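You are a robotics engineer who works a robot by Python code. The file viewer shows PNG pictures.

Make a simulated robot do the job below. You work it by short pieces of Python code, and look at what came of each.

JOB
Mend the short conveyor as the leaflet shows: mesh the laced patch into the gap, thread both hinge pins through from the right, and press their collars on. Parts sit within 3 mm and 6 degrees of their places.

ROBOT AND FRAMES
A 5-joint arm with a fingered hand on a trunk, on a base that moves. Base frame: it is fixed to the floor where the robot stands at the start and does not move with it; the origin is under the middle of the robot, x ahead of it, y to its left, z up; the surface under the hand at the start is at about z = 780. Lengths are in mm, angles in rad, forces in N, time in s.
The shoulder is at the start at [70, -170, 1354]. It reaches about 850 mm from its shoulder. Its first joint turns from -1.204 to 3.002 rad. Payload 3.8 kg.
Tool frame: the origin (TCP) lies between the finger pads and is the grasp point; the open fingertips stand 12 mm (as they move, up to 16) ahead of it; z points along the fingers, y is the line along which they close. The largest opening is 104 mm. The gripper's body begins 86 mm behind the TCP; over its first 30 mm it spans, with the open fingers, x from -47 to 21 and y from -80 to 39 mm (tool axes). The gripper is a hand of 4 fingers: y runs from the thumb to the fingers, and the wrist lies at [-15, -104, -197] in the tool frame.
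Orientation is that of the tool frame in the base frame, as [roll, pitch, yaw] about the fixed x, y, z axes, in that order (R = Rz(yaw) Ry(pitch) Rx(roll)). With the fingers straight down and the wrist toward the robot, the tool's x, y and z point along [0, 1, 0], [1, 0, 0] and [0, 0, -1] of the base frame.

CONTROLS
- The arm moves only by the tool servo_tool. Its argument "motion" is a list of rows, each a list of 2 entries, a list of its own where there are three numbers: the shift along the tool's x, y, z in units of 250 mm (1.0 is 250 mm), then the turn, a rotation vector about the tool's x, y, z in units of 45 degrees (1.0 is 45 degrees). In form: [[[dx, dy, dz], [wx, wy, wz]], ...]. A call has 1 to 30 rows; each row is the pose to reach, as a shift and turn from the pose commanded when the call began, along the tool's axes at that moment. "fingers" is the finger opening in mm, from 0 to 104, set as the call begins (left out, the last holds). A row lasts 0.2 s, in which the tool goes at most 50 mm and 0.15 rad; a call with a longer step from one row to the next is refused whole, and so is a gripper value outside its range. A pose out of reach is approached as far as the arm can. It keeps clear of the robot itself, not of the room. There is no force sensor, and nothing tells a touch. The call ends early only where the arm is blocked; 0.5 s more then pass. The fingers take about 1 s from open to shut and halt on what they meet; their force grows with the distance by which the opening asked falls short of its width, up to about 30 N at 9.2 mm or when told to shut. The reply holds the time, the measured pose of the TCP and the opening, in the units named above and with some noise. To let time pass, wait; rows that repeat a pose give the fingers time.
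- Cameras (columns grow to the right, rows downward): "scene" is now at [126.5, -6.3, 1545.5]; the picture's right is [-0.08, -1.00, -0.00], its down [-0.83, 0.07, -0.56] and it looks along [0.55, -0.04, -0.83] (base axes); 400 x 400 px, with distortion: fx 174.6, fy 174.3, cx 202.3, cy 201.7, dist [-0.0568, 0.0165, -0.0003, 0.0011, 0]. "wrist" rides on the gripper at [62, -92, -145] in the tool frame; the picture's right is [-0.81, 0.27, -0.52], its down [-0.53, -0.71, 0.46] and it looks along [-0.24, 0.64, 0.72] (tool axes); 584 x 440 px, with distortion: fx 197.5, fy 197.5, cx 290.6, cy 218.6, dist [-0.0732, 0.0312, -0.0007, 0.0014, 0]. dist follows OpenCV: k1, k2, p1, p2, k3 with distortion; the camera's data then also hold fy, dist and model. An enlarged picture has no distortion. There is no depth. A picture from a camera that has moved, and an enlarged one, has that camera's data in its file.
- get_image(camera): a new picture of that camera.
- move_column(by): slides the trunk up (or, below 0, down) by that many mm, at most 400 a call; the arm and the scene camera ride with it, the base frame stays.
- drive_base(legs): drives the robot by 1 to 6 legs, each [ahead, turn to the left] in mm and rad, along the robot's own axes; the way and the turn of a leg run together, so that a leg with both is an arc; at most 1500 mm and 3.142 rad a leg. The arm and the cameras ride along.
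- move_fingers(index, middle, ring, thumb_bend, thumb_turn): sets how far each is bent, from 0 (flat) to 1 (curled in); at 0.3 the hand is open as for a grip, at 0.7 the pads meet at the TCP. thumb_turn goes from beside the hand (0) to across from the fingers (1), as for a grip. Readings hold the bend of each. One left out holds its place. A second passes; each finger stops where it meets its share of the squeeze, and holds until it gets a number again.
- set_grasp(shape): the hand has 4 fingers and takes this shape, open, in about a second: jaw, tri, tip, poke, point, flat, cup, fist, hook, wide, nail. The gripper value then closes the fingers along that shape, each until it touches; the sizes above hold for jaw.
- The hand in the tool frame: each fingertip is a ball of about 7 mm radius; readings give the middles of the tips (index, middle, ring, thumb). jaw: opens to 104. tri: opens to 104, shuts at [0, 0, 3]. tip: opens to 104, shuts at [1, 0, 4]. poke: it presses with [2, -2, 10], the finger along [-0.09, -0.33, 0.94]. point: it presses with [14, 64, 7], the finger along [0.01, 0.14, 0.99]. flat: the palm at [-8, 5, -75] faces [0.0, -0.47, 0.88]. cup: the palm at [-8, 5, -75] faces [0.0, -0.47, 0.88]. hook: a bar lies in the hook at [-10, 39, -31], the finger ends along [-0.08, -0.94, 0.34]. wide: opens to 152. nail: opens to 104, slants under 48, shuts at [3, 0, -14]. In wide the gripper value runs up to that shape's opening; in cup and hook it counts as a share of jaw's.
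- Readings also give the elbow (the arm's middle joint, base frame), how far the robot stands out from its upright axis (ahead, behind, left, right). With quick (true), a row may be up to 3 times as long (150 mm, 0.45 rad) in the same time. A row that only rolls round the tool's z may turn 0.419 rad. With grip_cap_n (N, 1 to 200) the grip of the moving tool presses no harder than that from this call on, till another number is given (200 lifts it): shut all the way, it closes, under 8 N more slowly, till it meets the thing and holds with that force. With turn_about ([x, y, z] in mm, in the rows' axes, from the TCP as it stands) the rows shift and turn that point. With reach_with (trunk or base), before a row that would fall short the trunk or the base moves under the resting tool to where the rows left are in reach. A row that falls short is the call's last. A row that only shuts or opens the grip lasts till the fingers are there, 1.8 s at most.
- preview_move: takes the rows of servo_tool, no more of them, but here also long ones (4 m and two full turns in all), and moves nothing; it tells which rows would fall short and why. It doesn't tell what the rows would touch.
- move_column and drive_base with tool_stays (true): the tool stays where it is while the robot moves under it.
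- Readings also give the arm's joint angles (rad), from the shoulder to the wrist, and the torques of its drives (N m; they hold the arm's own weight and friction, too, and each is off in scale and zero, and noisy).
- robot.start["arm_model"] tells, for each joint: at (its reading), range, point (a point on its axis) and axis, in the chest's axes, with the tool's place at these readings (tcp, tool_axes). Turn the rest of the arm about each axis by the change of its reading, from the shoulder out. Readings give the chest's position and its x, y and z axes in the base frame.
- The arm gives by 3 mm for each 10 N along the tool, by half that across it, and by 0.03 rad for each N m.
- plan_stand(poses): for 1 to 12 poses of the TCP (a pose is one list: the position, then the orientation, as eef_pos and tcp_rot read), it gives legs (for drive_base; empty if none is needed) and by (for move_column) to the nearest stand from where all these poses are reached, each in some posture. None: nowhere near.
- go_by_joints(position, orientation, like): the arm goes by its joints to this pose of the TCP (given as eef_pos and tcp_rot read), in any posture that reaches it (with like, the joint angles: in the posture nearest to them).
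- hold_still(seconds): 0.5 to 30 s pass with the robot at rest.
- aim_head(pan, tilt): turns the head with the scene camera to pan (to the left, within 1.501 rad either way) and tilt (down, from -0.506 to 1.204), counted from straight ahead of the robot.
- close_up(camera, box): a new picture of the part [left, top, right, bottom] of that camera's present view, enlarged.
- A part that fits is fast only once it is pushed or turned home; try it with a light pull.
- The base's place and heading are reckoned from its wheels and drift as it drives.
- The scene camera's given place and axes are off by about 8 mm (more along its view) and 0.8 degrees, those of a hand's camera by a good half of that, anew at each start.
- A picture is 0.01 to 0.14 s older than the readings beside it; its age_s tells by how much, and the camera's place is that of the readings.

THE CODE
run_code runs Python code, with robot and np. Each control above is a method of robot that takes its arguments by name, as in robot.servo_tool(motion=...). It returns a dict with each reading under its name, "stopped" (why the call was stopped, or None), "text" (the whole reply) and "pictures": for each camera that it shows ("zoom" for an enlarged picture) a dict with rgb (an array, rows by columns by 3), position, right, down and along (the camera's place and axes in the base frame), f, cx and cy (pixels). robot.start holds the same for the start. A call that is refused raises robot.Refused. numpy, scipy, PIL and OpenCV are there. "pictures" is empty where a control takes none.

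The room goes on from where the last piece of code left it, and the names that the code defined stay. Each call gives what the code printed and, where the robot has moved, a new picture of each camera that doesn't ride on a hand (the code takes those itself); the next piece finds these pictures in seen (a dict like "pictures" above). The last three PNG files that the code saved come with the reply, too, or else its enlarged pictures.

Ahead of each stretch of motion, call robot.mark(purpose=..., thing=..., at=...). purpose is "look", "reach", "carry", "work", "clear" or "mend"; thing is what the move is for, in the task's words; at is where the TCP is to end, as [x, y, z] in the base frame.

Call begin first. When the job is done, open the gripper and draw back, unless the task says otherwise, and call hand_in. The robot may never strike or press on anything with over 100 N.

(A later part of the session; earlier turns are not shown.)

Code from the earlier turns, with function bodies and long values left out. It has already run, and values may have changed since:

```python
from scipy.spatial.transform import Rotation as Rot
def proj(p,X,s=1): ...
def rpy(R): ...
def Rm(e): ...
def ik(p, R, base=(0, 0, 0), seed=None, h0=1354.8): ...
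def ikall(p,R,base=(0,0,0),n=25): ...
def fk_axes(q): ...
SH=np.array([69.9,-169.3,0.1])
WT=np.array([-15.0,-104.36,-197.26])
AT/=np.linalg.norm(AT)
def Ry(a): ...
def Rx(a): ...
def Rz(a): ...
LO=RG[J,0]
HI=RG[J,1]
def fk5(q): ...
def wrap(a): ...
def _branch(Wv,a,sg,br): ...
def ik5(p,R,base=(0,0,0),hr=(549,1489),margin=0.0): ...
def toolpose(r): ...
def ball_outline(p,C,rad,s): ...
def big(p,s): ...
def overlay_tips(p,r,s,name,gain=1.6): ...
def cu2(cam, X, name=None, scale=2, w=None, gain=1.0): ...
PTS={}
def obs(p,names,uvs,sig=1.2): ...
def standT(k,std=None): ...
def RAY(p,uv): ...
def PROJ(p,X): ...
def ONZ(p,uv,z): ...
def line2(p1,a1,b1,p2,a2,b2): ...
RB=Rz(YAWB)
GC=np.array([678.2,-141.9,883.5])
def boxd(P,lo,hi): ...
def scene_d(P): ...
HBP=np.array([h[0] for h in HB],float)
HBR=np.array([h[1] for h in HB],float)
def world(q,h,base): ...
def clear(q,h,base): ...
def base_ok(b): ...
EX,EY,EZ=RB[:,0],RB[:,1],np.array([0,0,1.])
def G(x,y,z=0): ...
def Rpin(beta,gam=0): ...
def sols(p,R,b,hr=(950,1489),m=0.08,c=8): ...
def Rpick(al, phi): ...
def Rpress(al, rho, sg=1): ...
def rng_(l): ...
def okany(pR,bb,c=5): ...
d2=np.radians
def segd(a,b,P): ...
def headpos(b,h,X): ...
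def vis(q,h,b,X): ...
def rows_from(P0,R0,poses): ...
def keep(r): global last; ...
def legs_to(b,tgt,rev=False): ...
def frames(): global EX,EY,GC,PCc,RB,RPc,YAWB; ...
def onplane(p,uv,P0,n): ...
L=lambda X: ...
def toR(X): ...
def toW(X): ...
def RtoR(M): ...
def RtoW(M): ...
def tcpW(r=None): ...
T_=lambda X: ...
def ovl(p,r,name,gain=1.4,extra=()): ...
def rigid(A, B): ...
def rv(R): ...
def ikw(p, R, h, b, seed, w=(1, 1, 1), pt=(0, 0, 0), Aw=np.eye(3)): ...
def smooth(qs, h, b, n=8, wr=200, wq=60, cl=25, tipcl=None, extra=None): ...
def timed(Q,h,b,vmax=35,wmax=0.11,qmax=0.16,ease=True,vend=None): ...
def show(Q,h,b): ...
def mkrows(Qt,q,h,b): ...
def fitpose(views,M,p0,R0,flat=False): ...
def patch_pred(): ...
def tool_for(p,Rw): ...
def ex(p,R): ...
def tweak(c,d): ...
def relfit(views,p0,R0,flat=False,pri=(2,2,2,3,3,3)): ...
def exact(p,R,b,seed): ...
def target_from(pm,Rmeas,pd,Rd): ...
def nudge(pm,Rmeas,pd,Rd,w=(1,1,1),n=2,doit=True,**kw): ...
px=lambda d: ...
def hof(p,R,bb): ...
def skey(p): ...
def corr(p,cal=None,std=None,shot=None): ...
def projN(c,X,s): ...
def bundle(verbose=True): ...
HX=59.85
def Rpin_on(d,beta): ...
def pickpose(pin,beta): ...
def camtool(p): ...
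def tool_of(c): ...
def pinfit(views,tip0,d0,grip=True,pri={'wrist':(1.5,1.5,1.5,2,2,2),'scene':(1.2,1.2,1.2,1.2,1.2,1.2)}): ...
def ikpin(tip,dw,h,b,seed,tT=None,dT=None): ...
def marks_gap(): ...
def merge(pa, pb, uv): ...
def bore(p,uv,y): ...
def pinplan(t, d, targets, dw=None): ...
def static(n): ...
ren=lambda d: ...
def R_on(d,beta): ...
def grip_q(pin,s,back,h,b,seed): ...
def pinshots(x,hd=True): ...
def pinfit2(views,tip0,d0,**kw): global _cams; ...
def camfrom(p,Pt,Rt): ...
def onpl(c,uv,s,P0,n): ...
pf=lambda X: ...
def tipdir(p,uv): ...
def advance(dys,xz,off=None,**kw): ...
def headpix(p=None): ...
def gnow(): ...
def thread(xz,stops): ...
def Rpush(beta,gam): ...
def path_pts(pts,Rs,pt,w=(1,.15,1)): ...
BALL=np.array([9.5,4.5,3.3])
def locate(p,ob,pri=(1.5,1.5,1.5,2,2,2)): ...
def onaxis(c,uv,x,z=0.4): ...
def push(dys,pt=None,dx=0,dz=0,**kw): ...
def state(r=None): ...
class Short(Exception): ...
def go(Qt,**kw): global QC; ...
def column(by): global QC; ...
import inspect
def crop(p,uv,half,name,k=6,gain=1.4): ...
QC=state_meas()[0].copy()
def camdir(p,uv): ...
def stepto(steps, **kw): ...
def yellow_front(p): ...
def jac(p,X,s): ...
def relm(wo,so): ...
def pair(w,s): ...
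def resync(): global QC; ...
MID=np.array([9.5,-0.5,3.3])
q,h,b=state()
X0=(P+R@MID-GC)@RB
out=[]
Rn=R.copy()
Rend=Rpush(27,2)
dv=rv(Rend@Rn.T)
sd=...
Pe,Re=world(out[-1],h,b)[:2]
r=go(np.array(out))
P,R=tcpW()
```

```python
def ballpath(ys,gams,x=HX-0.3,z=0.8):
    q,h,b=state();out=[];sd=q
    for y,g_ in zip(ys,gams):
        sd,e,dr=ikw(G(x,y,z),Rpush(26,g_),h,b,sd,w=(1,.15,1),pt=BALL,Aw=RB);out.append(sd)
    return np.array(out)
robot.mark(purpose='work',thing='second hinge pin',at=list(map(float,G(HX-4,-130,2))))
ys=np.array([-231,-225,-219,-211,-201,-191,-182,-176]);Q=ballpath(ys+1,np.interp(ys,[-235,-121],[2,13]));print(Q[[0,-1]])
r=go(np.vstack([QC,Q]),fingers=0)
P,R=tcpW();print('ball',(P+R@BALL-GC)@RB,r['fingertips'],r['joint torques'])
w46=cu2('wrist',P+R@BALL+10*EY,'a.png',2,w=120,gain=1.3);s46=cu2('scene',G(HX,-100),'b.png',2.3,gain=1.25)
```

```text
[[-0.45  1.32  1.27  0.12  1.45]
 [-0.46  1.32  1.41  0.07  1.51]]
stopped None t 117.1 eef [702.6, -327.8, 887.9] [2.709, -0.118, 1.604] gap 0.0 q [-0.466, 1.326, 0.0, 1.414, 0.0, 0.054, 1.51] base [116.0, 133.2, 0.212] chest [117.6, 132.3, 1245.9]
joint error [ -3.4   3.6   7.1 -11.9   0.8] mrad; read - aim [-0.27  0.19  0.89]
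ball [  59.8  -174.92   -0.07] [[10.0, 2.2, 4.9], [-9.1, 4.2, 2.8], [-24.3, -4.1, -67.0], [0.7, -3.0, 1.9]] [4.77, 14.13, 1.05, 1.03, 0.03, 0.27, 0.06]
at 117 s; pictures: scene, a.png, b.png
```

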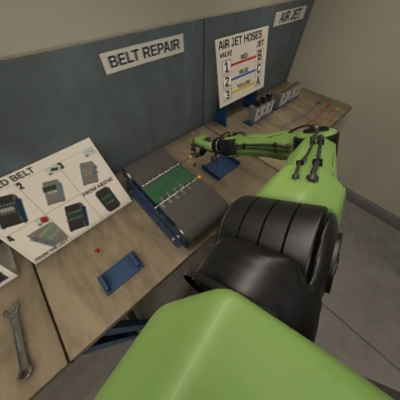

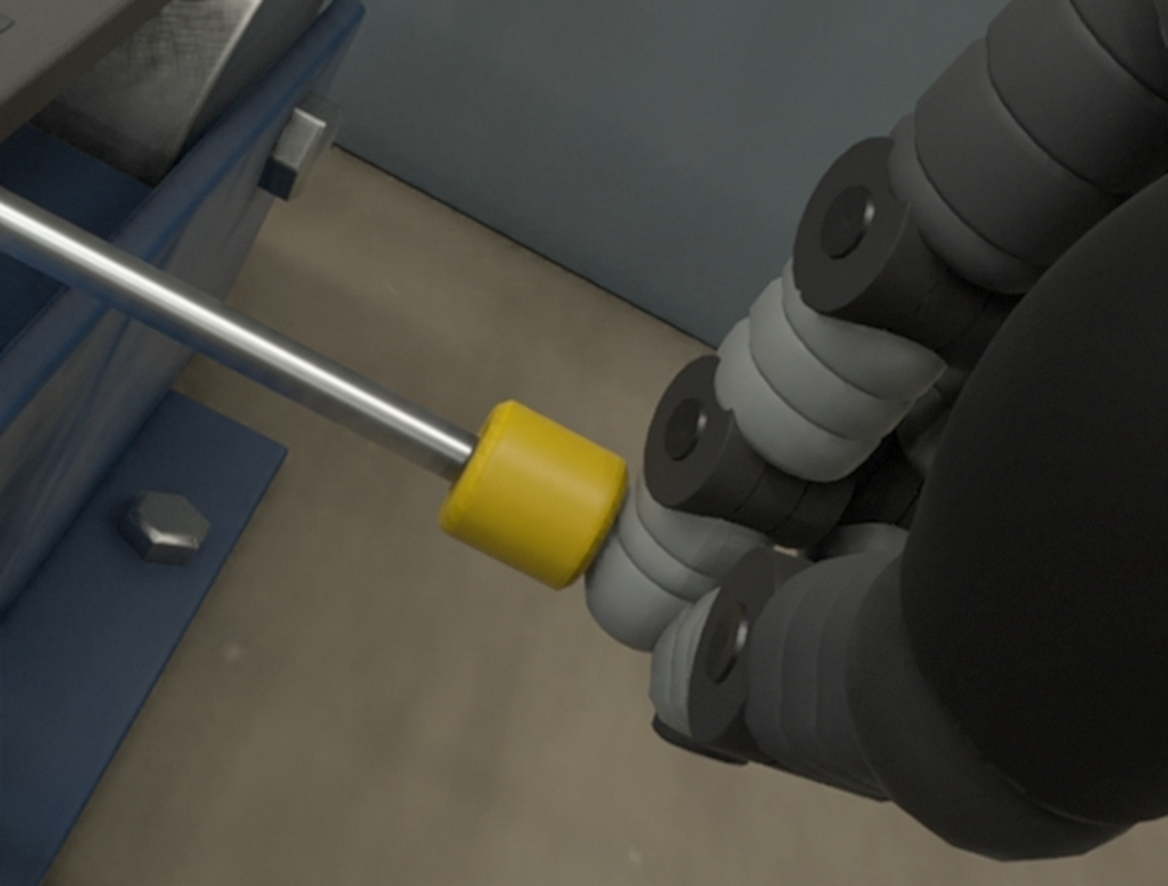

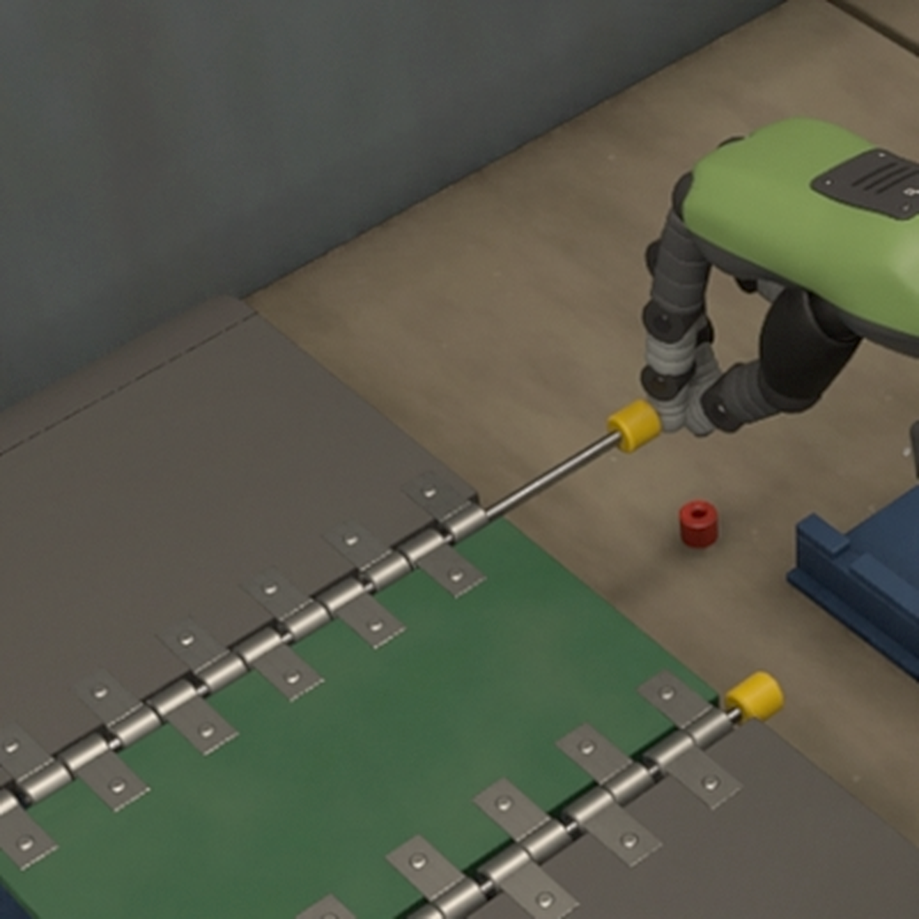

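```python
BALL=np.array([10,2.2,4.5])
cw=camfrom(w46,P,R);print('head front',onaxis(cw,(476,466),HX))
resync()
ys=np.array([-171,-164,-155,-146,-138,-131,-126]);q,h,b=state();Pq,Rq=world(q,h,b)[:2];X0=(Pq+Rq@BALL-GC)@RB;print(X0)
out=[];sd=q
for i,y in enumerate(ys):
    f=min(1,(i+1)/4);sd,e,dr=ikw(G(X0[0]+(HX-X0[0])*f,y,X0[2]+(0.5-X0[2])*f),Rpush(26,np.interp(y,[-235,-121],[2,13])),h,b,sd,w=(1,.15,1),pt=BALL,Aw=RB);out.append(sd)
r=go(np.array(out))
P,R=tcpW();print('ball',(P+R@BALL-GC)@RB,r['fingertips'],r['joint torques'])
w47=cu2('wrist',G(HX,-85),'a.png',2,w=150,gain=1.3);s47=cu2('scene',G(10,5),'b.png',2.3,w=90,gain=1.25)
print({n:PROJ(w47,static(n)).round() for n in ('cf5','cf4','qf5','qf4')})
```

```text
head front (-154.12, 0.12)
[  58.33 -174.07   -3.06]
stopped None t 118.7 eef [704.9, -281.9, 890.5] [2.668, -0.192, 1.651] gap 0.0 q [-0.431, 1.272, 0.0, 1.501, 0.0, 0.037, 1.499] base [116.0, 133.2, 0.212] chest [117.5, 132.3, 1245.9]
joint error [ 2.3 -0.9 -3.2  4.6 -5.6] mrad; read - aim [-0.66 -2.07  1.  ]
ball [  59.14 -128.08    1.47] [[10.0, 2.2, 4.9], [-9.1, 4.2, 2.8], [-24.3, -4.1, -67.0], [0.7, -3.0, 1.9]] [5.75, 13.62, 1.16, 1.28, 0.0, 0.26, -0.09]
{'cf5': array([632., 400.]), 'cf4': array([401., 293.]), 'qf5': array([385., 464.]), 'qf4': array([100., 333.])}
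at 119 s; pictures: scene, a.png, b.png
```

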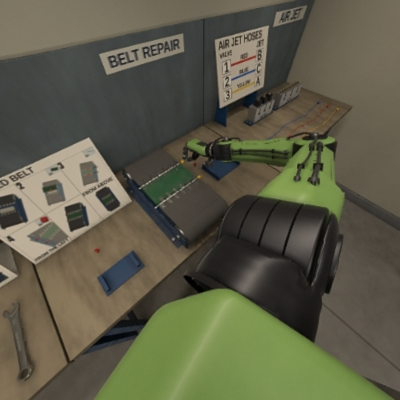

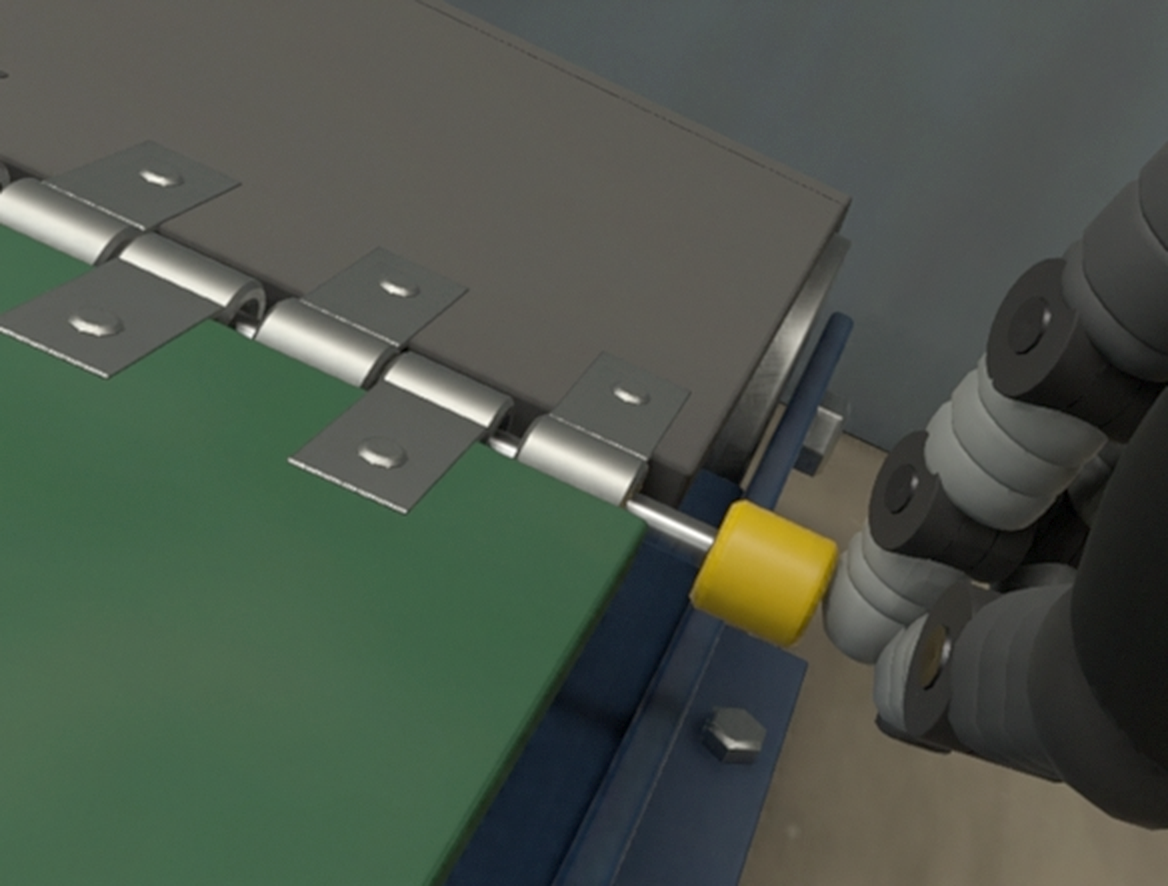

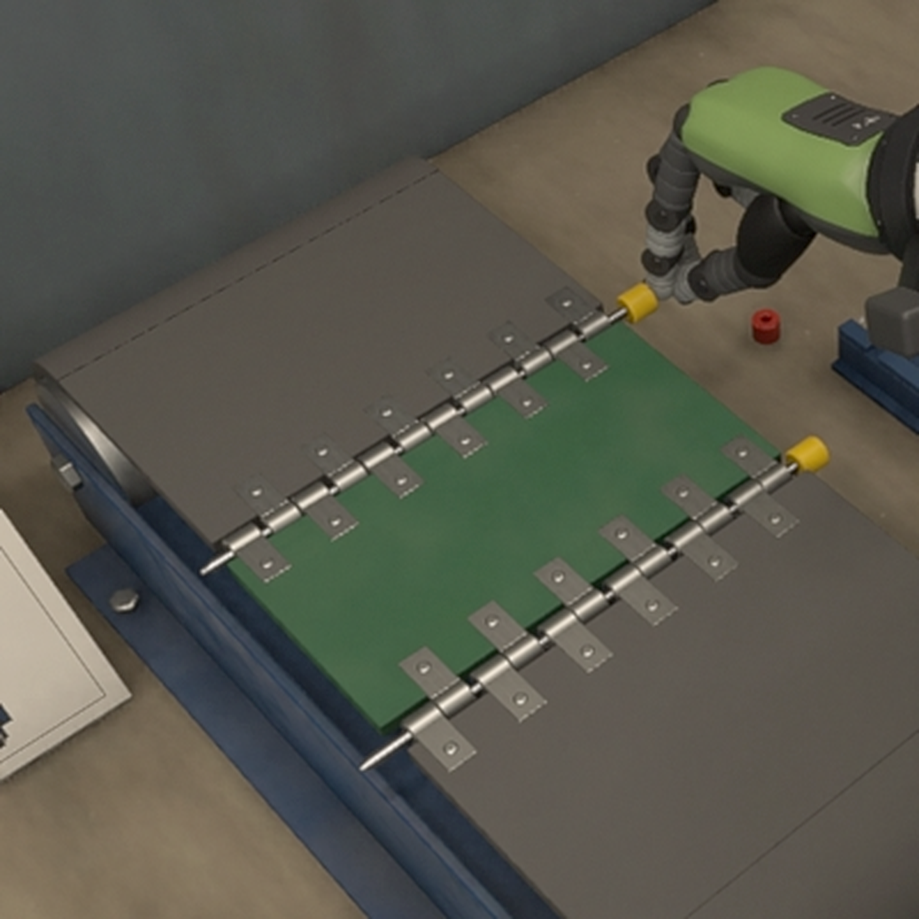

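```python
cw=locate(w47,{'cf5':(630,395),'cf4':(398,288),'qf5':(381,453),'qf4':(95,323),'cf3':(159,178)});yh=onaxis(cw,(713,549),HX);print('head front',yh)
D=-99.5-yh[0]+0.8;print(D)
r=push([D*.45,D*.8,D],BALL)
P,R=tcpW();print('ball',(P+R@BALL-GC)@RB,r['fingertips'],r['joint torques'])
w48=cu2('wrist',G(HX,-85),'a.png',2,w=150,gain=1.3);s48=cu2('scene',G(10,5),'b.png',2.3,w=90,gain=1.25)
print({n:PROJ(w48,static(n)).round() for n in ('cf5','cf4','qf5','qf4')})
```

```text
locate rms 0.95 [-0.4 -0.9 -1.   1.  -2.3  0.7]
head front (-106.26, 0.16)
7.560000000000005
stopped None t 119.9 eef [707.5, -271.5, 890.8] [2.668, -0.19, 1.65] gap 0.0 q [-0.431, 1.267, 0.0, 1.529, 0.0, 0.009, 1.496] base [116.0, 133.2, 0.212] chest [117.5, 132.2, 1245.9]
joint error [-0.7  1.9  0.2  2.  -0.3] mrad; read - aim [1.82 0.85 1.31]
ball [  61.53 -117.64    1.75] [[10.0, 2.2, 4.9], [-9.1, 4.2, 2.8], [-24.3, -4.1, -67.0], [0.7, -3.0, 1.9]] [4.7, 12.98, 1.18, 1.2, 0.01, 0.32, -0.03]
{'cf5': array([634., 402.]), 'cf4': array([404., 296.]), 'qf5': array([399., 472.]), 'qf4': array([116., 343.])}
at 120 s; pictures: scene, a.png, b.png
```

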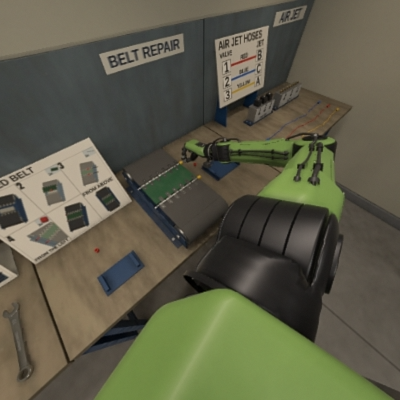

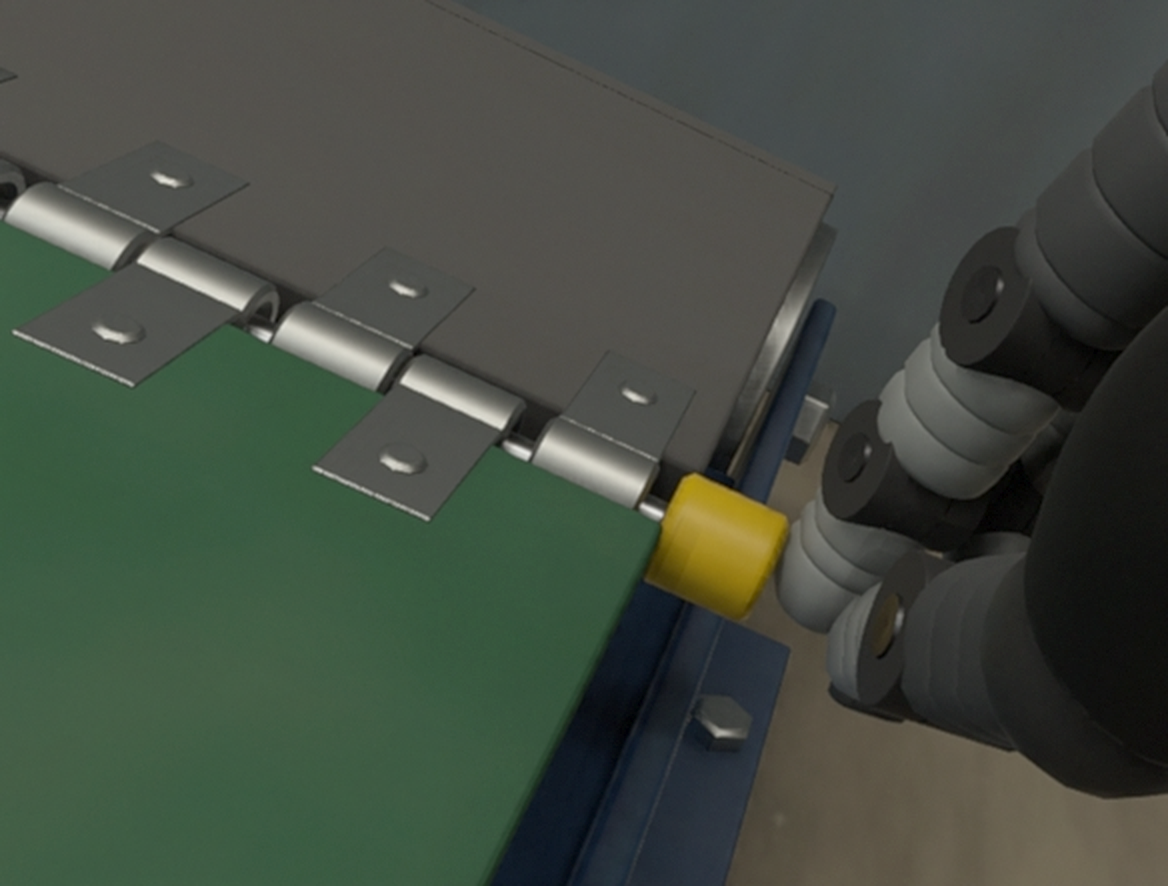

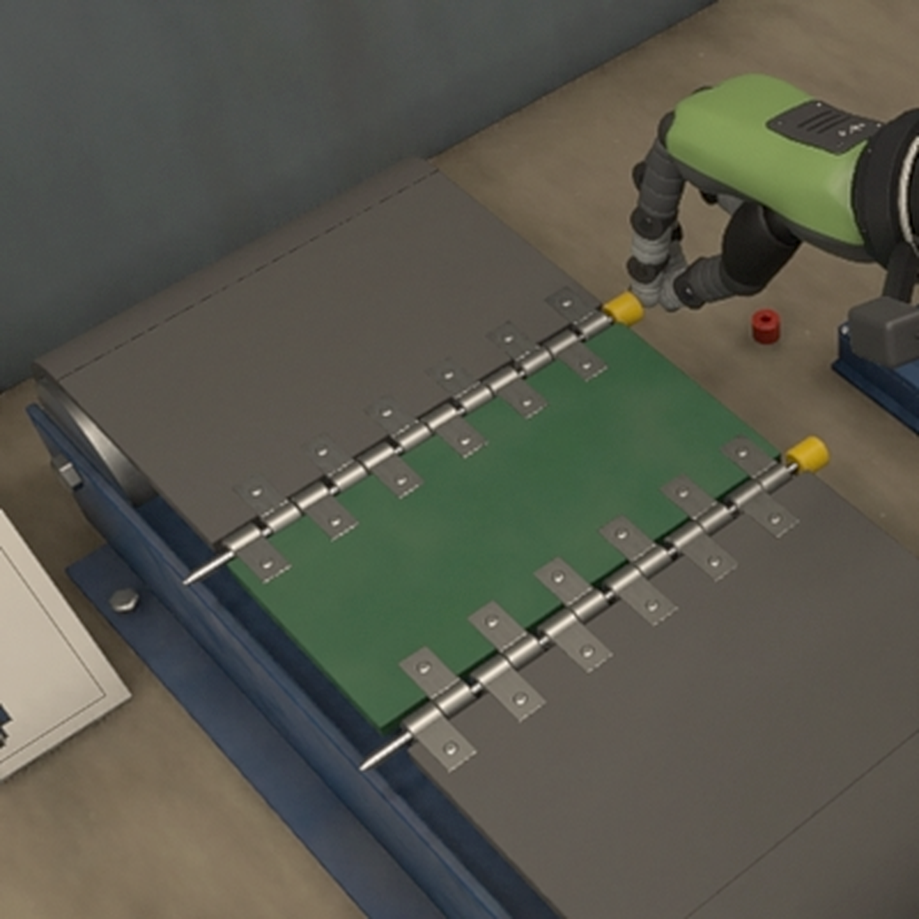

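```python
cw=locate(w48,{'cf5':(638,396),'cf4':(408,288),'qf5':(402,461),'qf4':(118,330),'cf3':(171,179)});print('head front',onaxis(cw,(665,518),HX))
cs=locate(s48,{'cf5':(567,303),'cf4':(509,339),'cf3':(449,376),'cf2':(387,413),'cf1':(323,452),'cf0':(257,493),'cn5':(775,519),'cn4':(715,563),'cn3':(653,606),'cn2':(588,652),'cn1':(520,699),'cn0':(451,749)})
print('far tip',onaxis(cs,(184,583),HX),'near tip',onaxis(cs,(361,768),-HX))
print('far head mid',onaxis(cs,(624,309),HX),'near head mid',onaxis(cs,(807,454),-HX))
for n,uv in {'qf5':(587,366),'qf0':(268,565),'qn5':(742,454),'qn0':(425,668)}.items(): print(n,proj(cs,static(n),2.3).round(1),uv)
print(PTS['colA'],PTS['colB'],LO,HI)
```

```text
locate rms 0.75 [-0.1 -0.3 -1.4 -0.3 -1.3  1.9]
head front (-98.04, 0.42)
  locate rms 0.31 [-0.6  0.4  0.6  0.2 -0.6 -0.3]
far tip (117.7, 1.02) near tip (115.83, 0.88)
far head mid (-106.14, 1.56) near head mid (-107.12, 2.04)
qf5 [587.6 365.8] (587, 366)
qf0 [268.1 564.4] (268, 565)
qn5 [743.6 453.2] (742, 454)
qn0 [424.4 668.5] (425, 668)
[687.91 226.78 793.16] [ 756.08 -357.29  795.04] [-1.15 -0.4   0.03 -2.01 -3.  ] [2.97 2.57 2.51 2.01 3.  ]
at 120 s; pictures: none, as the robot has not moved
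```

```python
q,h,b=state();print(b,np.degrees(b[2]),AT,WT,SH)
CB=np.array([756.3,-357.3,787.5]);CA=np.array([687.9,226.8,787.5]);PIN0=np.array([0,0,3.5])
for al in (15,0,-10,-20,-30,-45):
    o=[]
    for ph in range(-120,121,10):
        R=Rpick(d2(al),d2(ph));so=sols(CB-R@PIN0,R,b,c=-5)
        o+=[(ph,round(hh),round(min(clear(qq,hh,b)[1:])),round(qq[2],2)) for qq,hh in so]
    print(al,o)
```

```text
[141.5  136.55   0.2 ] 11.3306860942982 [0.  0.6 0.8] [ -15.   -104.36 -197.26] [  69.9 -169.3    0.1]
15 [(-50, 1178, 24, np.float64(1.09)), (-40, 1267, 41, np.float64(0.87)), (-30, 1336, 43, np.float64(0.47)), (10, 1128, 78, np.float64(1.28)), (20, 1105, 92, np.float64(1.25)), (30, 1082, 107, np.float64(1.19)), (40, 1055, 123, np.float64(1.1)), (50, 1015, 130, np.float64(0.99))]
0 [(-80, 1156, 13, np.float64(1.1)), (-70, 1248, 44, np.float64(0.91)), (-60, 1311, 47, np.float64(0.65)), (0, 1104, 105, np.float64(1.16)), (10, 1075, 120, np.float64(1.09)), (20, 1039, 130, np.float64(0.99)), (30, 985, 106, np.float64(0.85))]
-10 [(-90, 1196, 34, np.float64(1.1)), (-80, 1268, 38, np.float64(0.92)), (-70, 1328, 42, np.float64(0.63)), (-20, 1119, 99, np.float64(1.2)), (-10, 1090, 115, np.float64(1.13)), (0, 1056, 130, np.float64(1.04)), (10, 1008, 124, np.float64(0.91))]
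-20 [(-100, 1162, 3, np.float64(1.27)), (-90, 1241, 25, np.float64(1.12)), (-80, 1305, 29, np.float64(0.89)), (-70, 1368, 36, np.float64(0.27)), (-30, 1108, 100, np.float64(1.24)), (-20, 1079, 119, np.float64(1.15)), (-10, 1042, 132, np.float64(1.04)), (0, 981, 102, np.float64(0.88))]
-30 [(-100, 1166, -3, np.float64(1.38)), (-90, 1235, 9, np.float64(1.24)), (-80, 1302, 15, np.float64(0.98)), (-40, 1100, 92, np.float64(1.31)), (-30, 1075, 116, np.float64(1.21)), (-20, 1038, 116, np.float64(1.09)), (-10, 975, 96, np.float64(0.92))]
-45 [(-50, 1089, 78, np.float64(1.4)), (-40, 1069, 81, np.float64(1.28)), (-30, 1031, 81, np.float64(1.14)), (-20, 961, 81, np.float64(0.97))]
at 120 s; pictures: none, as the robot has not moved
```

```python
def press_opts(al,b,x,y=112,rhos=range(-180,180,15),hr=(800,1489)):
    o=[]
    for rho in rhos:
        R=Rpress(d2(al),d2(rho));X=G(x,y,0.8)
        for qq,hh in ik5(X-R@PIN0,R,b,hr,0.1):
            c=clear(qq,hh,b)
            if min(c[1:])>15 and c[0]>-3: o.append((rho,round(hh),int(min(c[1:])),int(c[0]),min(vis(qq,hh,b,X))))
    return o
def pick_opts(al,b,C,phs=range(-120,121,15)):
    o=[]
    for ph in phs:
        R=Rpick(d2(al),d2(ph))
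        for qq,hh in ik5(C-R@PIN0,R,b,(850,1489),0.1):
            c=clear(qq,hh,b)
            if min(c[1:])>15 and c[0]>-3: o.append((ph,round(hh)))
    return o
import time;t0=time.time()
for al in (0,-15):
  for bb in [(140,136,11),(140,300,10),(140,400,0),(140,300,30),(100,400,20),(100,500,0),(100,500,20),(50,400,45),(100,600,-10)]:
    B_=np.array([bb[0],bb[1],d2(bb[2])]);print('al',al,bb,np.round(base_ok(B_)),'\n   far',press_opts(al,B_,HX),'\n   near',press_opts(al,B_,-HX),'\n   A',pick_opts(al,B_,CA))
print(time.time()-t0)
```

```text
al 0 (140, 136, 11) [281. 421.] 
   far [] 
   near [] 
   A []
al 0 (140, 300, 10) [286. 350.] 
   far [] 
   near [] 
   A []
al 0 (140, 400, 0) [289. 340.] 
   far [] 
   near [] 
   A []
al 0 (140, 300, 30) [286. 350.] 
   far [] 
   near [] 
   A [(-15, 1190), (0, 1337), (30, 1148), (45, 1144), (60, 1140), (75, 1129), (90, 1113), (105, 1092), (120, 1073)]
al 0 (100, 400, 20) [329. 380.] 
   far [] 
   near [] 
   A [(-30, 1154), (-15, 1322), (15, 1141), (30, 1116), (45, 1098), (60, 1074), (75, 1040), (90, 988)]
al 0 (100, 500, 0) [333. 384.] 
   far [] 
   near [] 
   A [(-15, 1423)]
al 0 (100, 500, 20) [333. 384.] 
   far [] 
   near [(0, 1139, 65, 16, -37), (15, 1150, 92, 35, -34), (30, 1165, 115, 32, -21), (45, 1197, 135, 31, -14), (60, 1227, 148, 30, -9), (75, 1241, 155, 29, -6), (90, 1224, 155, 30, -3)] 
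   A [(-60, 1180), (-45, 1267), (-30, 1361), (15, 1171), (30, 1160), (45, 1144), (60, 1122), (75, 1094), (90, 1061), (105, 1031), (120, 1021)]
al 0 (50, 400, 45) [379. 430.] 
   far [(0, 1153, 65, 16, -36), (15, 1185, 92, 35, -29), (30, 1223, 115, 32, -20), (45, 1262, 135, 31, -12), (60, 1288, 124, 30, -10), (75, 1283, 104, 29, -11), (90, 1239, 80, 30, -4), (105, 1132, 53, 28, 1)] 
   near [(15, 1237, 92, 35, -47), (30, 1275, 115, 32, -47), (45, 1321, 135, 31, -35), (60, 1370, 148, 30, -27), (75, 1406, 155, 29, -31), (90, 1412, 155, 30, -16), (105, 1389, 147, 28, -9), (120, 1347, 131, 28, -3), (135, 1296, 104, 28, 3)] 
   A [(-105, 1383), (-90, 1390), (-75, 1388), (-60, 1390), (-45, 1400), (-30, 1422), (15, 1258), (30, 1260), (45, 1251), (60, 1234), (75, 1211), (90, 1185)]
al 0 (100, 600, -10) [336. 394.] 
   far [] 
   near [] 
   A []
al -15 (140, 136, 11) [281. 421.] 
   far [] 
   near [] 
   A []
al -15 (140, 300, 10) [286. 350.] 
   far [] 
   near [] 
   A []
al -15 (140, 400, 0) [289. 340.] 
   far [] 
   near [] 
   A []
al -15 (140, 300, 30) [286. 350.] 
   far [] 
   near [] 
   A [(-30, 1200), (-15, 1360), (0, 1148), (15, 1144), (30, 1143), (45, 1134), (60, 1114), (75, 1085), (90, 1048), (105, 1008), (120, 984)]
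al -15 (100, 400, 20) [329. 380.] 
   far [] 
   near [(0, 1088, 88, 44, -23), (15, 1112, 73, 42, -21), (30, 1139, 63, 38, -21)] 
   A [(-45, 1178), (-30, 1348), (0, 1124), (15, 1107), (30, 1085), (45, 1050), (60, 990)]
al -15 (100, 500, 0) [333. 384.] 
   far [] 
   near [] 
   A []
al -15 (100, 500, 20) [333. 384.] 
   far [(-30, 1028, 56, 13, -20), (-15, 998, 87, 34, -14), (0, 1014, 73, 44, -14), (15, 1050, 84, 42, -15)] 
   near [(0, 1188, 117, 44, -38), (15, 1202, 141, 42, -31), (30, 1239, 160, 38, -25), (45, 1268, 169, 34, -21), (60, 1271, 174, 32, -16), (75, 1230, 164, 26, -8)] 
   A [(-75, 1171), (-60, 1257), (-45, 1354), (-15, 1174), (0, 1164), (15, 1150), (30, 1127), (45, 1092), (60, 1045), (75, 982)]
al -15 (50, 400, 45) [379. 430.] 
   far [(-30, 1156, 56, 13, -44), (-15, 1188, 87, 34, -38), (0, 1222, 117, 44, -37), (15, 1263, 141, 42, -28), (30, 1301, 146, 38, -20), (45, 1314, 124, 34, -23), (60, 1282, 98, 32, -12), (75, 1195, 67, 26, -5)] 
   near [(0, 1266, 117, 44, -47), (15, 1308, 141, 42, -48), (30, 1360, 160, 38, -43), (45, 1410, 171, 34, -34), (60, 1433, 174, 32, -32), (75, 1414, 168, 26, -13), (90, 1368, 140, 21, -7), (105, 1311, 108, 19, 0), (120, 1245, 79, 19, 7)] 
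   A [(-120, 1367), (-105, 1359), (-90, 1355), (-75, 1358), (-60, 1367), (-45, 1385), (-30, 1439), (-15, 1257), (0, 1268), (15, 1261), (30, 1242), (45, 1215), (60, 1182), (75, 1145), (90, 1109)]
al -15 (100, 600, -10) [336. 394.] 
   far [] 
   near [] 
   A [(-45, 1311)]
2.1290252208709717
at 120 s; pictures: none, as the robot has not moved
```

```python
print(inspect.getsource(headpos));print(HBP,HBR)
def popts(al,b,x,y=112,rhos=range(-30,151,15)):
    o=[]
    for rho in rhos:
        R=Rpress(d2(al),d2(rho));X=G(x,y,0.8)
        for qq,hh in ik5(X-R@PIN0,R,b,(900,1470),0.12):
            c=clear(qq,hh,b);v=vis(qq,hh,b,X)
            if min(c[1:])>15 and c[0]>5 and qq[2]>0.45: o.append((rho,round(hh),min(v[0],v[1],v[3])))
    return o
for bx in (60,125):
 for by in (330,400,470,540,610):
  for th in (10,20,30,40,50):
    B_=np.array([bx,by,d2(th)]);f_,n_=popts(0,B_,HX),popts(0,B_,-HX)
    if f_ and n_: print((bx,by,th),'\n   far',f_,'\n   near',n_,'\n   A',pick_opts(0,B_,CA))
```

```text
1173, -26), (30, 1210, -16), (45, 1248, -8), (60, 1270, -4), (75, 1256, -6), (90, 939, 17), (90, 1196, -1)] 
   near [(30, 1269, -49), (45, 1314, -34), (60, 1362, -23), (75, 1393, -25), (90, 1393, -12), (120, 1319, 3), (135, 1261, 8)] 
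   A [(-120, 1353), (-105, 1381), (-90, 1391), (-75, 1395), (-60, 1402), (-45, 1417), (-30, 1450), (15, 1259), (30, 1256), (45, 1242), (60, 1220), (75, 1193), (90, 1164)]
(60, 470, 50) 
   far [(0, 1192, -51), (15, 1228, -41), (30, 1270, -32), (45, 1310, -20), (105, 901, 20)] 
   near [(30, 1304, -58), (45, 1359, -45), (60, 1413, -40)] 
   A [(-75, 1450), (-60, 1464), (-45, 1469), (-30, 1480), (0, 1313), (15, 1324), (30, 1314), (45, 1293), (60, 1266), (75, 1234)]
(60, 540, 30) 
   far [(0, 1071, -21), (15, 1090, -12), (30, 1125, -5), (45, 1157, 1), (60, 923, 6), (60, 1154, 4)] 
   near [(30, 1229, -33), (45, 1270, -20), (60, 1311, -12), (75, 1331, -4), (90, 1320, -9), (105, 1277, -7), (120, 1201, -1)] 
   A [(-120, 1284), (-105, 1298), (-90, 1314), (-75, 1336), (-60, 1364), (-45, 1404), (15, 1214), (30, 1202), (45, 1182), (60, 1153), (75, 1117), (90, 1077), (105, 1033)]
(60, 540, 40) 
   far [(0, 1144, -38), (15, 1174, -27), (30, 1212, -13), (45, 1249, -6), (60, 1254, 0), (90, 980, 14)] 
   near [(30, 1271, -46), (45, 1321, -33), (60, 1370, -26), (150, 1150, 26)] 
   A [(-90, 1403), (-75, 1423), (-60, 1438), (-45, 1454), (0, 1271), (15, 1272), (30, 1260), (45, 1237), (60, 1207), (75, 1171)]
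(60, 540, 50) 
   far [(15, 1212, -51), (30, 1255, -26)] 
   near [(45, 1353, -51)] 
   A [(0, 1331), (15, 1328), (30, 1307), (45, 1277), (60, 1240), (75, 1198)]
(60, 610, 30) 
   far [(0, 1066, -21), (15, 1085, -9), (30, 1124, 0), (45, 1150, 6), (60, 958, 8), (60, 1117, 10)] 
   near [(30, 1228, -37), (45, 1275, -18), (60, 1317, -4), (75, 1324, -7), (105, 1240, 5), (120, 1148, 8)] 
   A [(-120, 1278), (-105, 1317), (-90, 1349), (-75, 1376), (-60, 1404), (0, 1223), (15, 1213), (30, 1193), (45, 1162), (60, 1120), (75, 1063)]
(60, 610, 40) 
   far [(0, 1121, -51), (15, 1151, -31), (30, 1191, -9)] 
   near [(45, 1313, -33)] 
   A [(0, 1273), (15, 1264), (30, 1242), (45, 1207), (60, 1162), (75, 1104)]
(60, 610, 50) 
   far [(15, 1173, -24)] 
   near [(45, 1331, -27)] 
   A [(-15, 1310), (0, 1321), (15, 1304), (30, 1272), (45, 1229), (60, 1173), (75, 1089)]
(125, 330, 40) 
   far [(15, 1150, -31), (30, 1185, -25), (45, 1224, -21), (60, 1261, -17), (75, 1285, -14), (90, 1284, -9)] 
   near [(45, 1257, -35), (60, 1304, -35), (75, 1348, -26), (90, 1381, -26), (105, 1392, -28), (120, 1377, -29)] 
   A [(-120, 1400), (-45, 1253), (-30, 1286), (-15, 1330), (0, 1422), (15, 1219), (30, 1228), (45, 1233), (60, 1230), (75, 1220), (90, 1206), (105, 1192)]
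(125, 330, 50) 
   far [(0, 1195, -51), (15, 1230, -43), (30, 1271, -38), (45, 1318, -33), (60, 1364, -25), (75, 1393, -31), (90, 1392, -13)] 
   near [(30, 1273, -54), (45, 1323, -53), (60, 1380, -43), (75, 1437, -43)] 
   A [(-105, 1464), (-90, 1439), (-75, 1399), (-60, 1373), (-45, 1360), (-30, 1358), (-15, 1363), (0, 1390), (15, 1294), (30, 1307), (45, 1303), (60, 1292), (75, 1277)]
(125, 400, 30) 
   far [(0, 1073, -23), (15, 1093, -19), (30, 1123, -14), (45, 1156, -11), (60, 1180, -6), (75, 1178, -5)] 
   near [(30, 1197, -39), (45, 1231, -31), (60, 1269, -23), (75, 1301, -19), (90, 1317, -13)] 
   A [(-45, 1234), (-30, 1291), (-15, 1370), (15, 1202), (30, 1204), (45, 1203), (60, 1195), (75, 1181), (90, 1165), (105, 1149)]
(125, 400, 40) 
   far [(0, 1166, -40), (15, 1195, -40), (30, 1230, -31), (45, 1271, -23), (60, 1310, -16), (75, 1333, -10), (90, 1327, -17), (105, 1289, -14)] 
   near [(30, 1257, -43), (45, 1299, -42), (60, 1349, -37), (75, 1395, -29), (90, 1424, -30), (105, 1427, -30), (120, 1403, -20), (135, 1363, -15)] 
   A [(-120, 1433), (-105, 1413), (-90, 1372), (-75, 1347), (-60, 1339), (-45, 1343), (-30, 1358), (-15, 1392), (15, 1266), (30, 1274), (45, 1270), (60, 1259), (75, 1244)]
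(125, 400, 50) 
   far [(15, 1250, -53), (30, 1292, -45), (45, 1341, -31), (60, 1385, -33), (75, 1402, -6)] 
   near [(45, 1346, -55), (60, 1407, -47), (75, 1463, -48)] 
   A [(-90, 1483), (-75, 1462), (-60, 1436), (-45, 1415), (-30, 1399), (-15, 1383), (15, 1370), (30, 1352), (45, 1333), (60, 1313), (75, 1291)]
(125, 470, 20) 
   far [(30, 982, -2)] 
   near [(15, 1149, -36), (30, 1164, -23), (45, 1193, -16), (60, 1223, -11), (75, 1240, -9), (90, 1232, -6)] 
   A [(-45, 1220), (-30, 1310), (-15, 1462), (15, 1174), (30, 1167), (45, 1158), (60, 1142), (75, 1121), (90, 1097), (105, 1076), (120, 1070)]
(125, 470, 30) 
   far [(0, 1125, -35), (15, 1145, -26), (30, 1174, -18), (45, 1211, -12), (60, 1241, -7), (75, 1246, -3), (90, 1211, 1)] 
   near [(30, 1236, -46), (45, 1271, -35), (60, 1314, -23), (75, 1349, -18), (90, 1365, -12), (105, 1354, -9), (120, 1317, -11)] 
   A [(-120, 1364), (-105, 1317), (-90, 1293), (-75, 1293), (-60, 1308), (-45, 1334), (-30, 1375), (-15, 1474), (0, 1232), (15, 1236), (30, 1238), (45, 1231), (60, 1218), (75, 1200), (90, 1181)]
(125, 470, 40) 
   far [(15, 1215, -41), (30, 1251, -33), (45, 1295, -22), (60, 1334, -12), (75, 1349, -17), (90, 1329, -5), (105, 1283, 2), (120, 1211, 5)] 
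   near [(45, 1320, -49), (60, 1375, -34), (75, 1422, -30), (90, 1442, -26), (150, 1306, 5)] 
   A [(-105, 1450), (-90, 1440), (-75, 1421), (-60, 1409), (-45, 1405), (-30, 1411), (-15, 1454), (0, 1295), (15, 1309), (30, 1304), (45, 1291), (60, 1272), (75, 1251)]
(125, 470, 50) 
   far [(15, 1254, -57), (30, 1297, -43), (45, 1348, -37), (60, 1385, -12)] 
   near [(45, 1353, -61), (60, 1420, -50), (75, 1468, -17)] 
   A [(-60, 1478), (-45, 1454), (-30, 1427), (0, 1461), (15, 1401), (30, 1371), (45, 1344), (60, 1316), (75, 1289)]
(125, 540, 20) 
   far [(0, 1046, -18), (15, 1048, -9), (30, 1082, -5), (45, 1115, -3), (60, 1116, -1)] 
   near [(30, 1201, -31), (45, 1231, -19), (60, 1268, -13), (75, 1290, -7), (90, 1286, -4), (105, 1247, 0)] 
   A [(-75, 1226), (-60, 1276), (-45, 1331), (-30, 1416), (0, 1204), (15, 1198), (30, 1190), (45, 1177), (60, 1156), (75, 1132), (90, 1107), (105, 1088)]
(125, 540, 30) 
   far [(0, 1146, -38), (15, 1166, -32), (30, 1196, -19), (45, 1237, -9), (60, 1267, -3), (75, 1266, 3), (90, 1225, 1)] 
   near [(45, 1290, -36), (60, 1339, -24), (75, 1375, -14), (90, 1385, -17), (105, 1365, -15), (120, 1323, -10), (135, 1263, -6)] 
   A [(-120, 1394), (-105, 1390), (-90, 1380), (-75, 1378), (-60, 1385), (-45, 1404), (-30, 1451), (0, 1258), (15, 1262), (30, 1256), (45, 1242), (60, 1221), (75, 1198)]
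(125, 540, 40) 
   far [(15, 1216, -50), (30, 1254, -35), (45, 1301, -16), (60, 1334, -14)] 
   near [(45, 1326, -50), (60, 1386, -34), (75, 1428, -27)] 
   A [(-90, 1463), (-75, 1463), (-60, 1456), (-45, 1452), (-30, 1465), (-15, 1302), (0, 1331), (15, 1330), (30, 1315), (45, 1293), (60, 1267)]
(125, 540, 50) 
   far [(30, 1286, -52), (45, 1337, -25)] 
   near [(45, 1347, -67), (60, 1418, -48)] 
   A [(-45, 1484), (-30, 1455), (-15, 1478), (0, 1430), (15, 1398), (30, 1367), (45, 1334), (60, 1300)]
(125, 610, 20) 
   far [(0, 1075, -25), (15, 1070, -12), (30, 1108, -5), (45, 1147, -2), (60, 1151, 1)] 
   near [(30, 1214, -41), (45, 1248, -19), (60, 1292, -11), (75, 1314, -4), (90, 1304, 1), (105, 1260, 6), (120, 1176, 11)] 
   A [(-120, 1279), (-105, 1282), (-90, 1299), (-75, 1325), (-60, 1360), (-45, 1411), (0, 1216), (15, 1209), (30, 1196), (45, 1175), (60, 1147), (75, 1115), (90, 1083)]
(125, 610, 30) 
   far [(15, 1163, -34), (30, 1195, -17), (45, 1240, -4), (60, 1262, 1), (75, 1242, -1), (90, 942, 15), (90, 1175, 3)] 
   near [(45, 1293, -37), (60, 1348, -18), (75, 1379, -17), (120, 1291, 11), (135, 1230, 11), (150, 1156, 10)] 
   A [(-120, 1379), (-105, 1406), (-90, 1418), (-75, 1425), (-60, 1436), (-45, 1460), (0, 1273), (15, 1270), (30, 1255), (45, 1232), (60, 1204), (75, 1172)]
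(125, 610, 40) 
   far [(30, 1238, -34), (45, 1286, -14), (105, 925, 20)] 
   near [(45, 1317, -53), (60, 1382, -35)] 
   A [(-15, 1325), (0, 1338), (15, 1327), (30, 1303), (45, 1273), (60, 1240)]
at 120 s; pictures: none, as the robot has not moved
```

```python
for al in (45,30,-30,-45):
  print('==== al',al,'B here',pick_opts(al,b,CB,range(-180,180,15)))
  for bb in [(141,136,11.3),(141,136,25),(141,136,40),(140,230,25),(100,300,30),(140,330,15),(100,400,20)]:
    B_=np.array([bb[0],bb[1],d2(bb[2])]);rh=range(-60,181,15)
    print(bb,'\n   far',popts(al,B_,HX,rhos=rh),'\n   near',popts(al,B_,-HX,rhos=rh),'\n   A',pick_opts(al,B_,CA,range(-180,180,15)))
```

```text
==== al 45 B here [(45, 1088), (60, 1079), (75, 1036), (90, 904)]
(141, 136, 11.3) 
   far [] 
   near [] 
   A []
(141, 136, 25) 
   far [] 
   near [] 
   A []
(141, 136, 40) 
   far [(135, 1381, -25), (150, 1414, -32)] 
   near [] 
   A [(105, 1020), (120, 1048), (135, 1044), (150, 1005)]
(140, 230, 25) 
   far [] 
   near [] 
   A [(90, 910), (105, 934), (120, 918)]
(100, 300, 30) 
   far [(45, 1029, -3), (60, 1051, 13), (75, 1121, 9), (90, 1210, 0), (105, 1297, -8), (120, 1362, -17), (135, 1374, -22)] 
   near [(75, 1152, -7), (90, 1221, -3), (105, 1312, -9), (120, 1404, -17), (165, 1446, -46)] 
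   A [(60, 1042), (60, 1254), (75, 1057), (90, 1099), (105, 1112), (120, 1099), (135, 1064), (150, 1001)]
(140, 330, 15) 
   far [] 
   near [] 
   A [(75, 909), (90, 926), (105, 923)]
(100, 400, 20) 
   far [(45, 1059, -11), (60, 1022, 18), (75, 1114, 8), (90, 1210, -3), (105, 1286, -12), (120, 1316, -19), (135, 1249, -25)] 
   near [(90, 1237, 1), (105, 1332, -6), (120, 1408, -15), (135, 1440, -23), (150, 1413, -26)] 
   A [(45, 1076), (45, 1192), (60, 1033), (75, 1065), (90, 1086), (105, 1078), (120, 1043), (135, 963)]
==== al 30 B here [(30, 1104), (45, 1084), (60, 1049), (75, 973)]
(141, 136, 11.3) 
   far [] 
   near [] 
   A []
(141, 136, 25) 
   far [] 
   near [] 
   A []
(141, 136, 40) 
   far [] 
   near [] 
   A [(60, 1240), (90, 1035), (105, 1044), (120, 1044), (135, 1022), (150, 956)]
(140, 230, 25) 
   far [] 
   near [] 
   A [(90, 933)]
(100, 300, 30) 
   far [] 
   near [] 
   A [(30, 1131), (45, 1352), (60, 1091), (75, 1098), (90, 1108), (105, 1105), (120, 1087), (135, 1054), (150, 1004)]
(140, 330, 15) 
   far [] 
   near [] 
   A [(75, 940), (90, 903)]
(100, 400, 20) 
   far [] 
   near [(45, 1087, -17), (60, 1106, 0), (75, 1154, 3), (90, 1212, 0), (105, 1259, -6), (120, 1279, -9)] 
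   A [(30, 1272), (45, 1094), (60, 1080), (75, 1086), (90, 1083), (105, 1063), (120, 1023), (135, 870), (135, 929)]
==== al -30 B here [(-75, 1344), (-30, 1075), (-15, 1011)]
(141, 136, 11.3) 
   far [] 
   near [] 
   A []
(141, 136, 25) 
   far [] 
   near [] 
   A []
(141, 136, 40) 
   far [] 
   near [] 
   A [(15, 1066), (30, 1063), (45, 1041), (60, 985)]
(140, 230, 25) 
   far [] 
   near [] 
   A [(15, 998), (30, 958)]
(100, 300, 30) 
   far [(-30, 1012, -18)] 
   near [(15, 1228, -42), (30, 1276, -42), (45, 1308, -40)] 
   A [(-45, 1131), (-30, 1274), (-15, 1111), (0, 1116), (15, 1112), (30, 1089), (45, 1046), (60, 965)]
(140, 330, 15) 
   far [] 
   near [] 
   A [(-30, 1322), (0, 1004), (15, 971)]
(100, 400, 20) 
   far [(-45, 1008, -13)] 
   near [(-15, 1165, -29), (0, 1183, -33), (15, 1229, -31), (30, 1266, -34), (45, 1270, -30)] 
   A [(-45, 1230), (-15, 1100), (0, 1095), (15, 1073), (30, 1027), (45, 923)]
==== al -45 B here [(-45, 1081), (-30, 1031), (-15, 887)]
(141, 136, 11.3) 
   far [] 
   near [] 
   A []
(141, 136, 25) 
   far [] 
   near [] 
   A []
(141, 136, 40) 
   far [(30, 1325, -48), (45, 1366, -42)] 
   near [(45, 1432, -39), (75, 1464, -57)] 
   A [(0, 1035), (15, 1056), (30, 1042), (45, 991)]
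(140, 230, 25) 
   far [] 
   near [] 
   A [(-30, 1131), (0, 980), (15, 966)]
(100, 300, 30) 
   far [(-30, 1143, -26), (-15, 1179, -33), (0, 1255, -44), (15, 1324, -42), (30, 1352, -48), (45, 1291, -44)] 
   near [(-15, 1227, -41), (0, 1278, -44), (15, 1361, -41), (30, 1435, -53), (45, 1469, -47), (60, 1440, -61), (75, 1354, -57)] 
   A [(-30, 1064), (-30, 1198), (-15, 1111), (0, 1114), (15, 1091), (30, 1041), (45, 944)]
(140, 330, 15) 
   far [] 
   near [(0, 1189, -41), (15, 1247, -49), (30, 1276, -44)] 
   A [(0, 970), (15, 905)]
(100, 400, 20) 
   far [(-30, 1140, -23), (-15, 1161, -38), (0, 1247, -44), (15, 1298, -46), (30, 1267, -46)] 
   near [(0, 1284, -46), (15, 1370, -49), (30, 1424, -50), (45, 1417, -47), (60, 1336, -40)] 
   A [(-60, 1059), (-45, 1176), (-30, 1074), (-15, 1090), (0, 1073), (15, 1026), (30, 914)]
at 120 s; pictures: none, as the robot has not moved
```

```python
resync();q,h,b=state();P,R=world(q,h,b)[:2]
ZT=np.array([0,0,1.])
def vert(X,h,b,seed,pt=(0,-1.5,0)):
    qq,e,_=ikpin(np.array(X,float),-EZ,h,b,seed,np.array(pt,float),ZT);Rr=world(qq,h,b)[1];return qq,e,np.degrees(np.arctan2(Rr[1,1],Rr[0,1]))
for ph,hh in ((-70,h),(0,1104)):
    sd=exact(np.array([756.3,-357.3,792]),Rpick(0,d2(ph)),b,q)[0]
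    for dz in (0,20,50,90):
        qq,e,p_=vert([756.3,-357.3,792+dz],hh,b,sd);print(hh,dz,qq,round(e,2),round(p_,1),np.round(clear(qq,hh,b)),vis(qq,hh,b,CB))
print(q)
r_=robot.get_image(camera='wrist')['pictures']['wrist'];r_['s']=2;big(r_,2).save('a.png')
sB=cu2('scene',CB,'b.png',3,w=40,gain=1.25)
```

```text
1245.9 0 [ 0.5   0.68  0.91 -1.22  1.15] 0.0 -70.4 [ 31.  45. 237.] [43, -31, 8, 67]
1245.9 20 [ 0.51  0.69  0.96 -1.3   1.18] 0.0 -73.1 [ 44.  65. 240.] [41, -25, 21, 67]
1245.9 50 [ 0.53  0.71  1.02 -1.42  1.21] 0.0 -76.6 [ 55.  92. 246.] [38, -17, 42, 67]
1245.9 90 [ 0.57  0.73  1.09 -1.55  1.22] 0.0 -80.1 [ 70. 103. 254.] [32, -5, 71, 67]
1104 0 [-1.    2.04  1.15  0.28  2.2 ] 0.0 -0.2 [ 42. 106. 314.] [40, 90, 19, 81]
1104 20 [-0.95  2.02  1.11  0.41  2.09] 0.0 6.9 [ 62. 128. 313.] [42, 113, 36, 81]
1104 50 [-0.9   2.02  1.03  0.59  1.96] 0.0 15.9 [ 74. 159. 312.] [42, 145, 61, 81]
1104 90 [-0.87  2.04  0.93  0.8   1.86] 0.0 25.0 [ 87. 198. 310.] [41, 158, 95, 81]
[-0.43  1.27  1.53  0.01  1.5 ]
at 120 s; pictures: a.png, b.png
```

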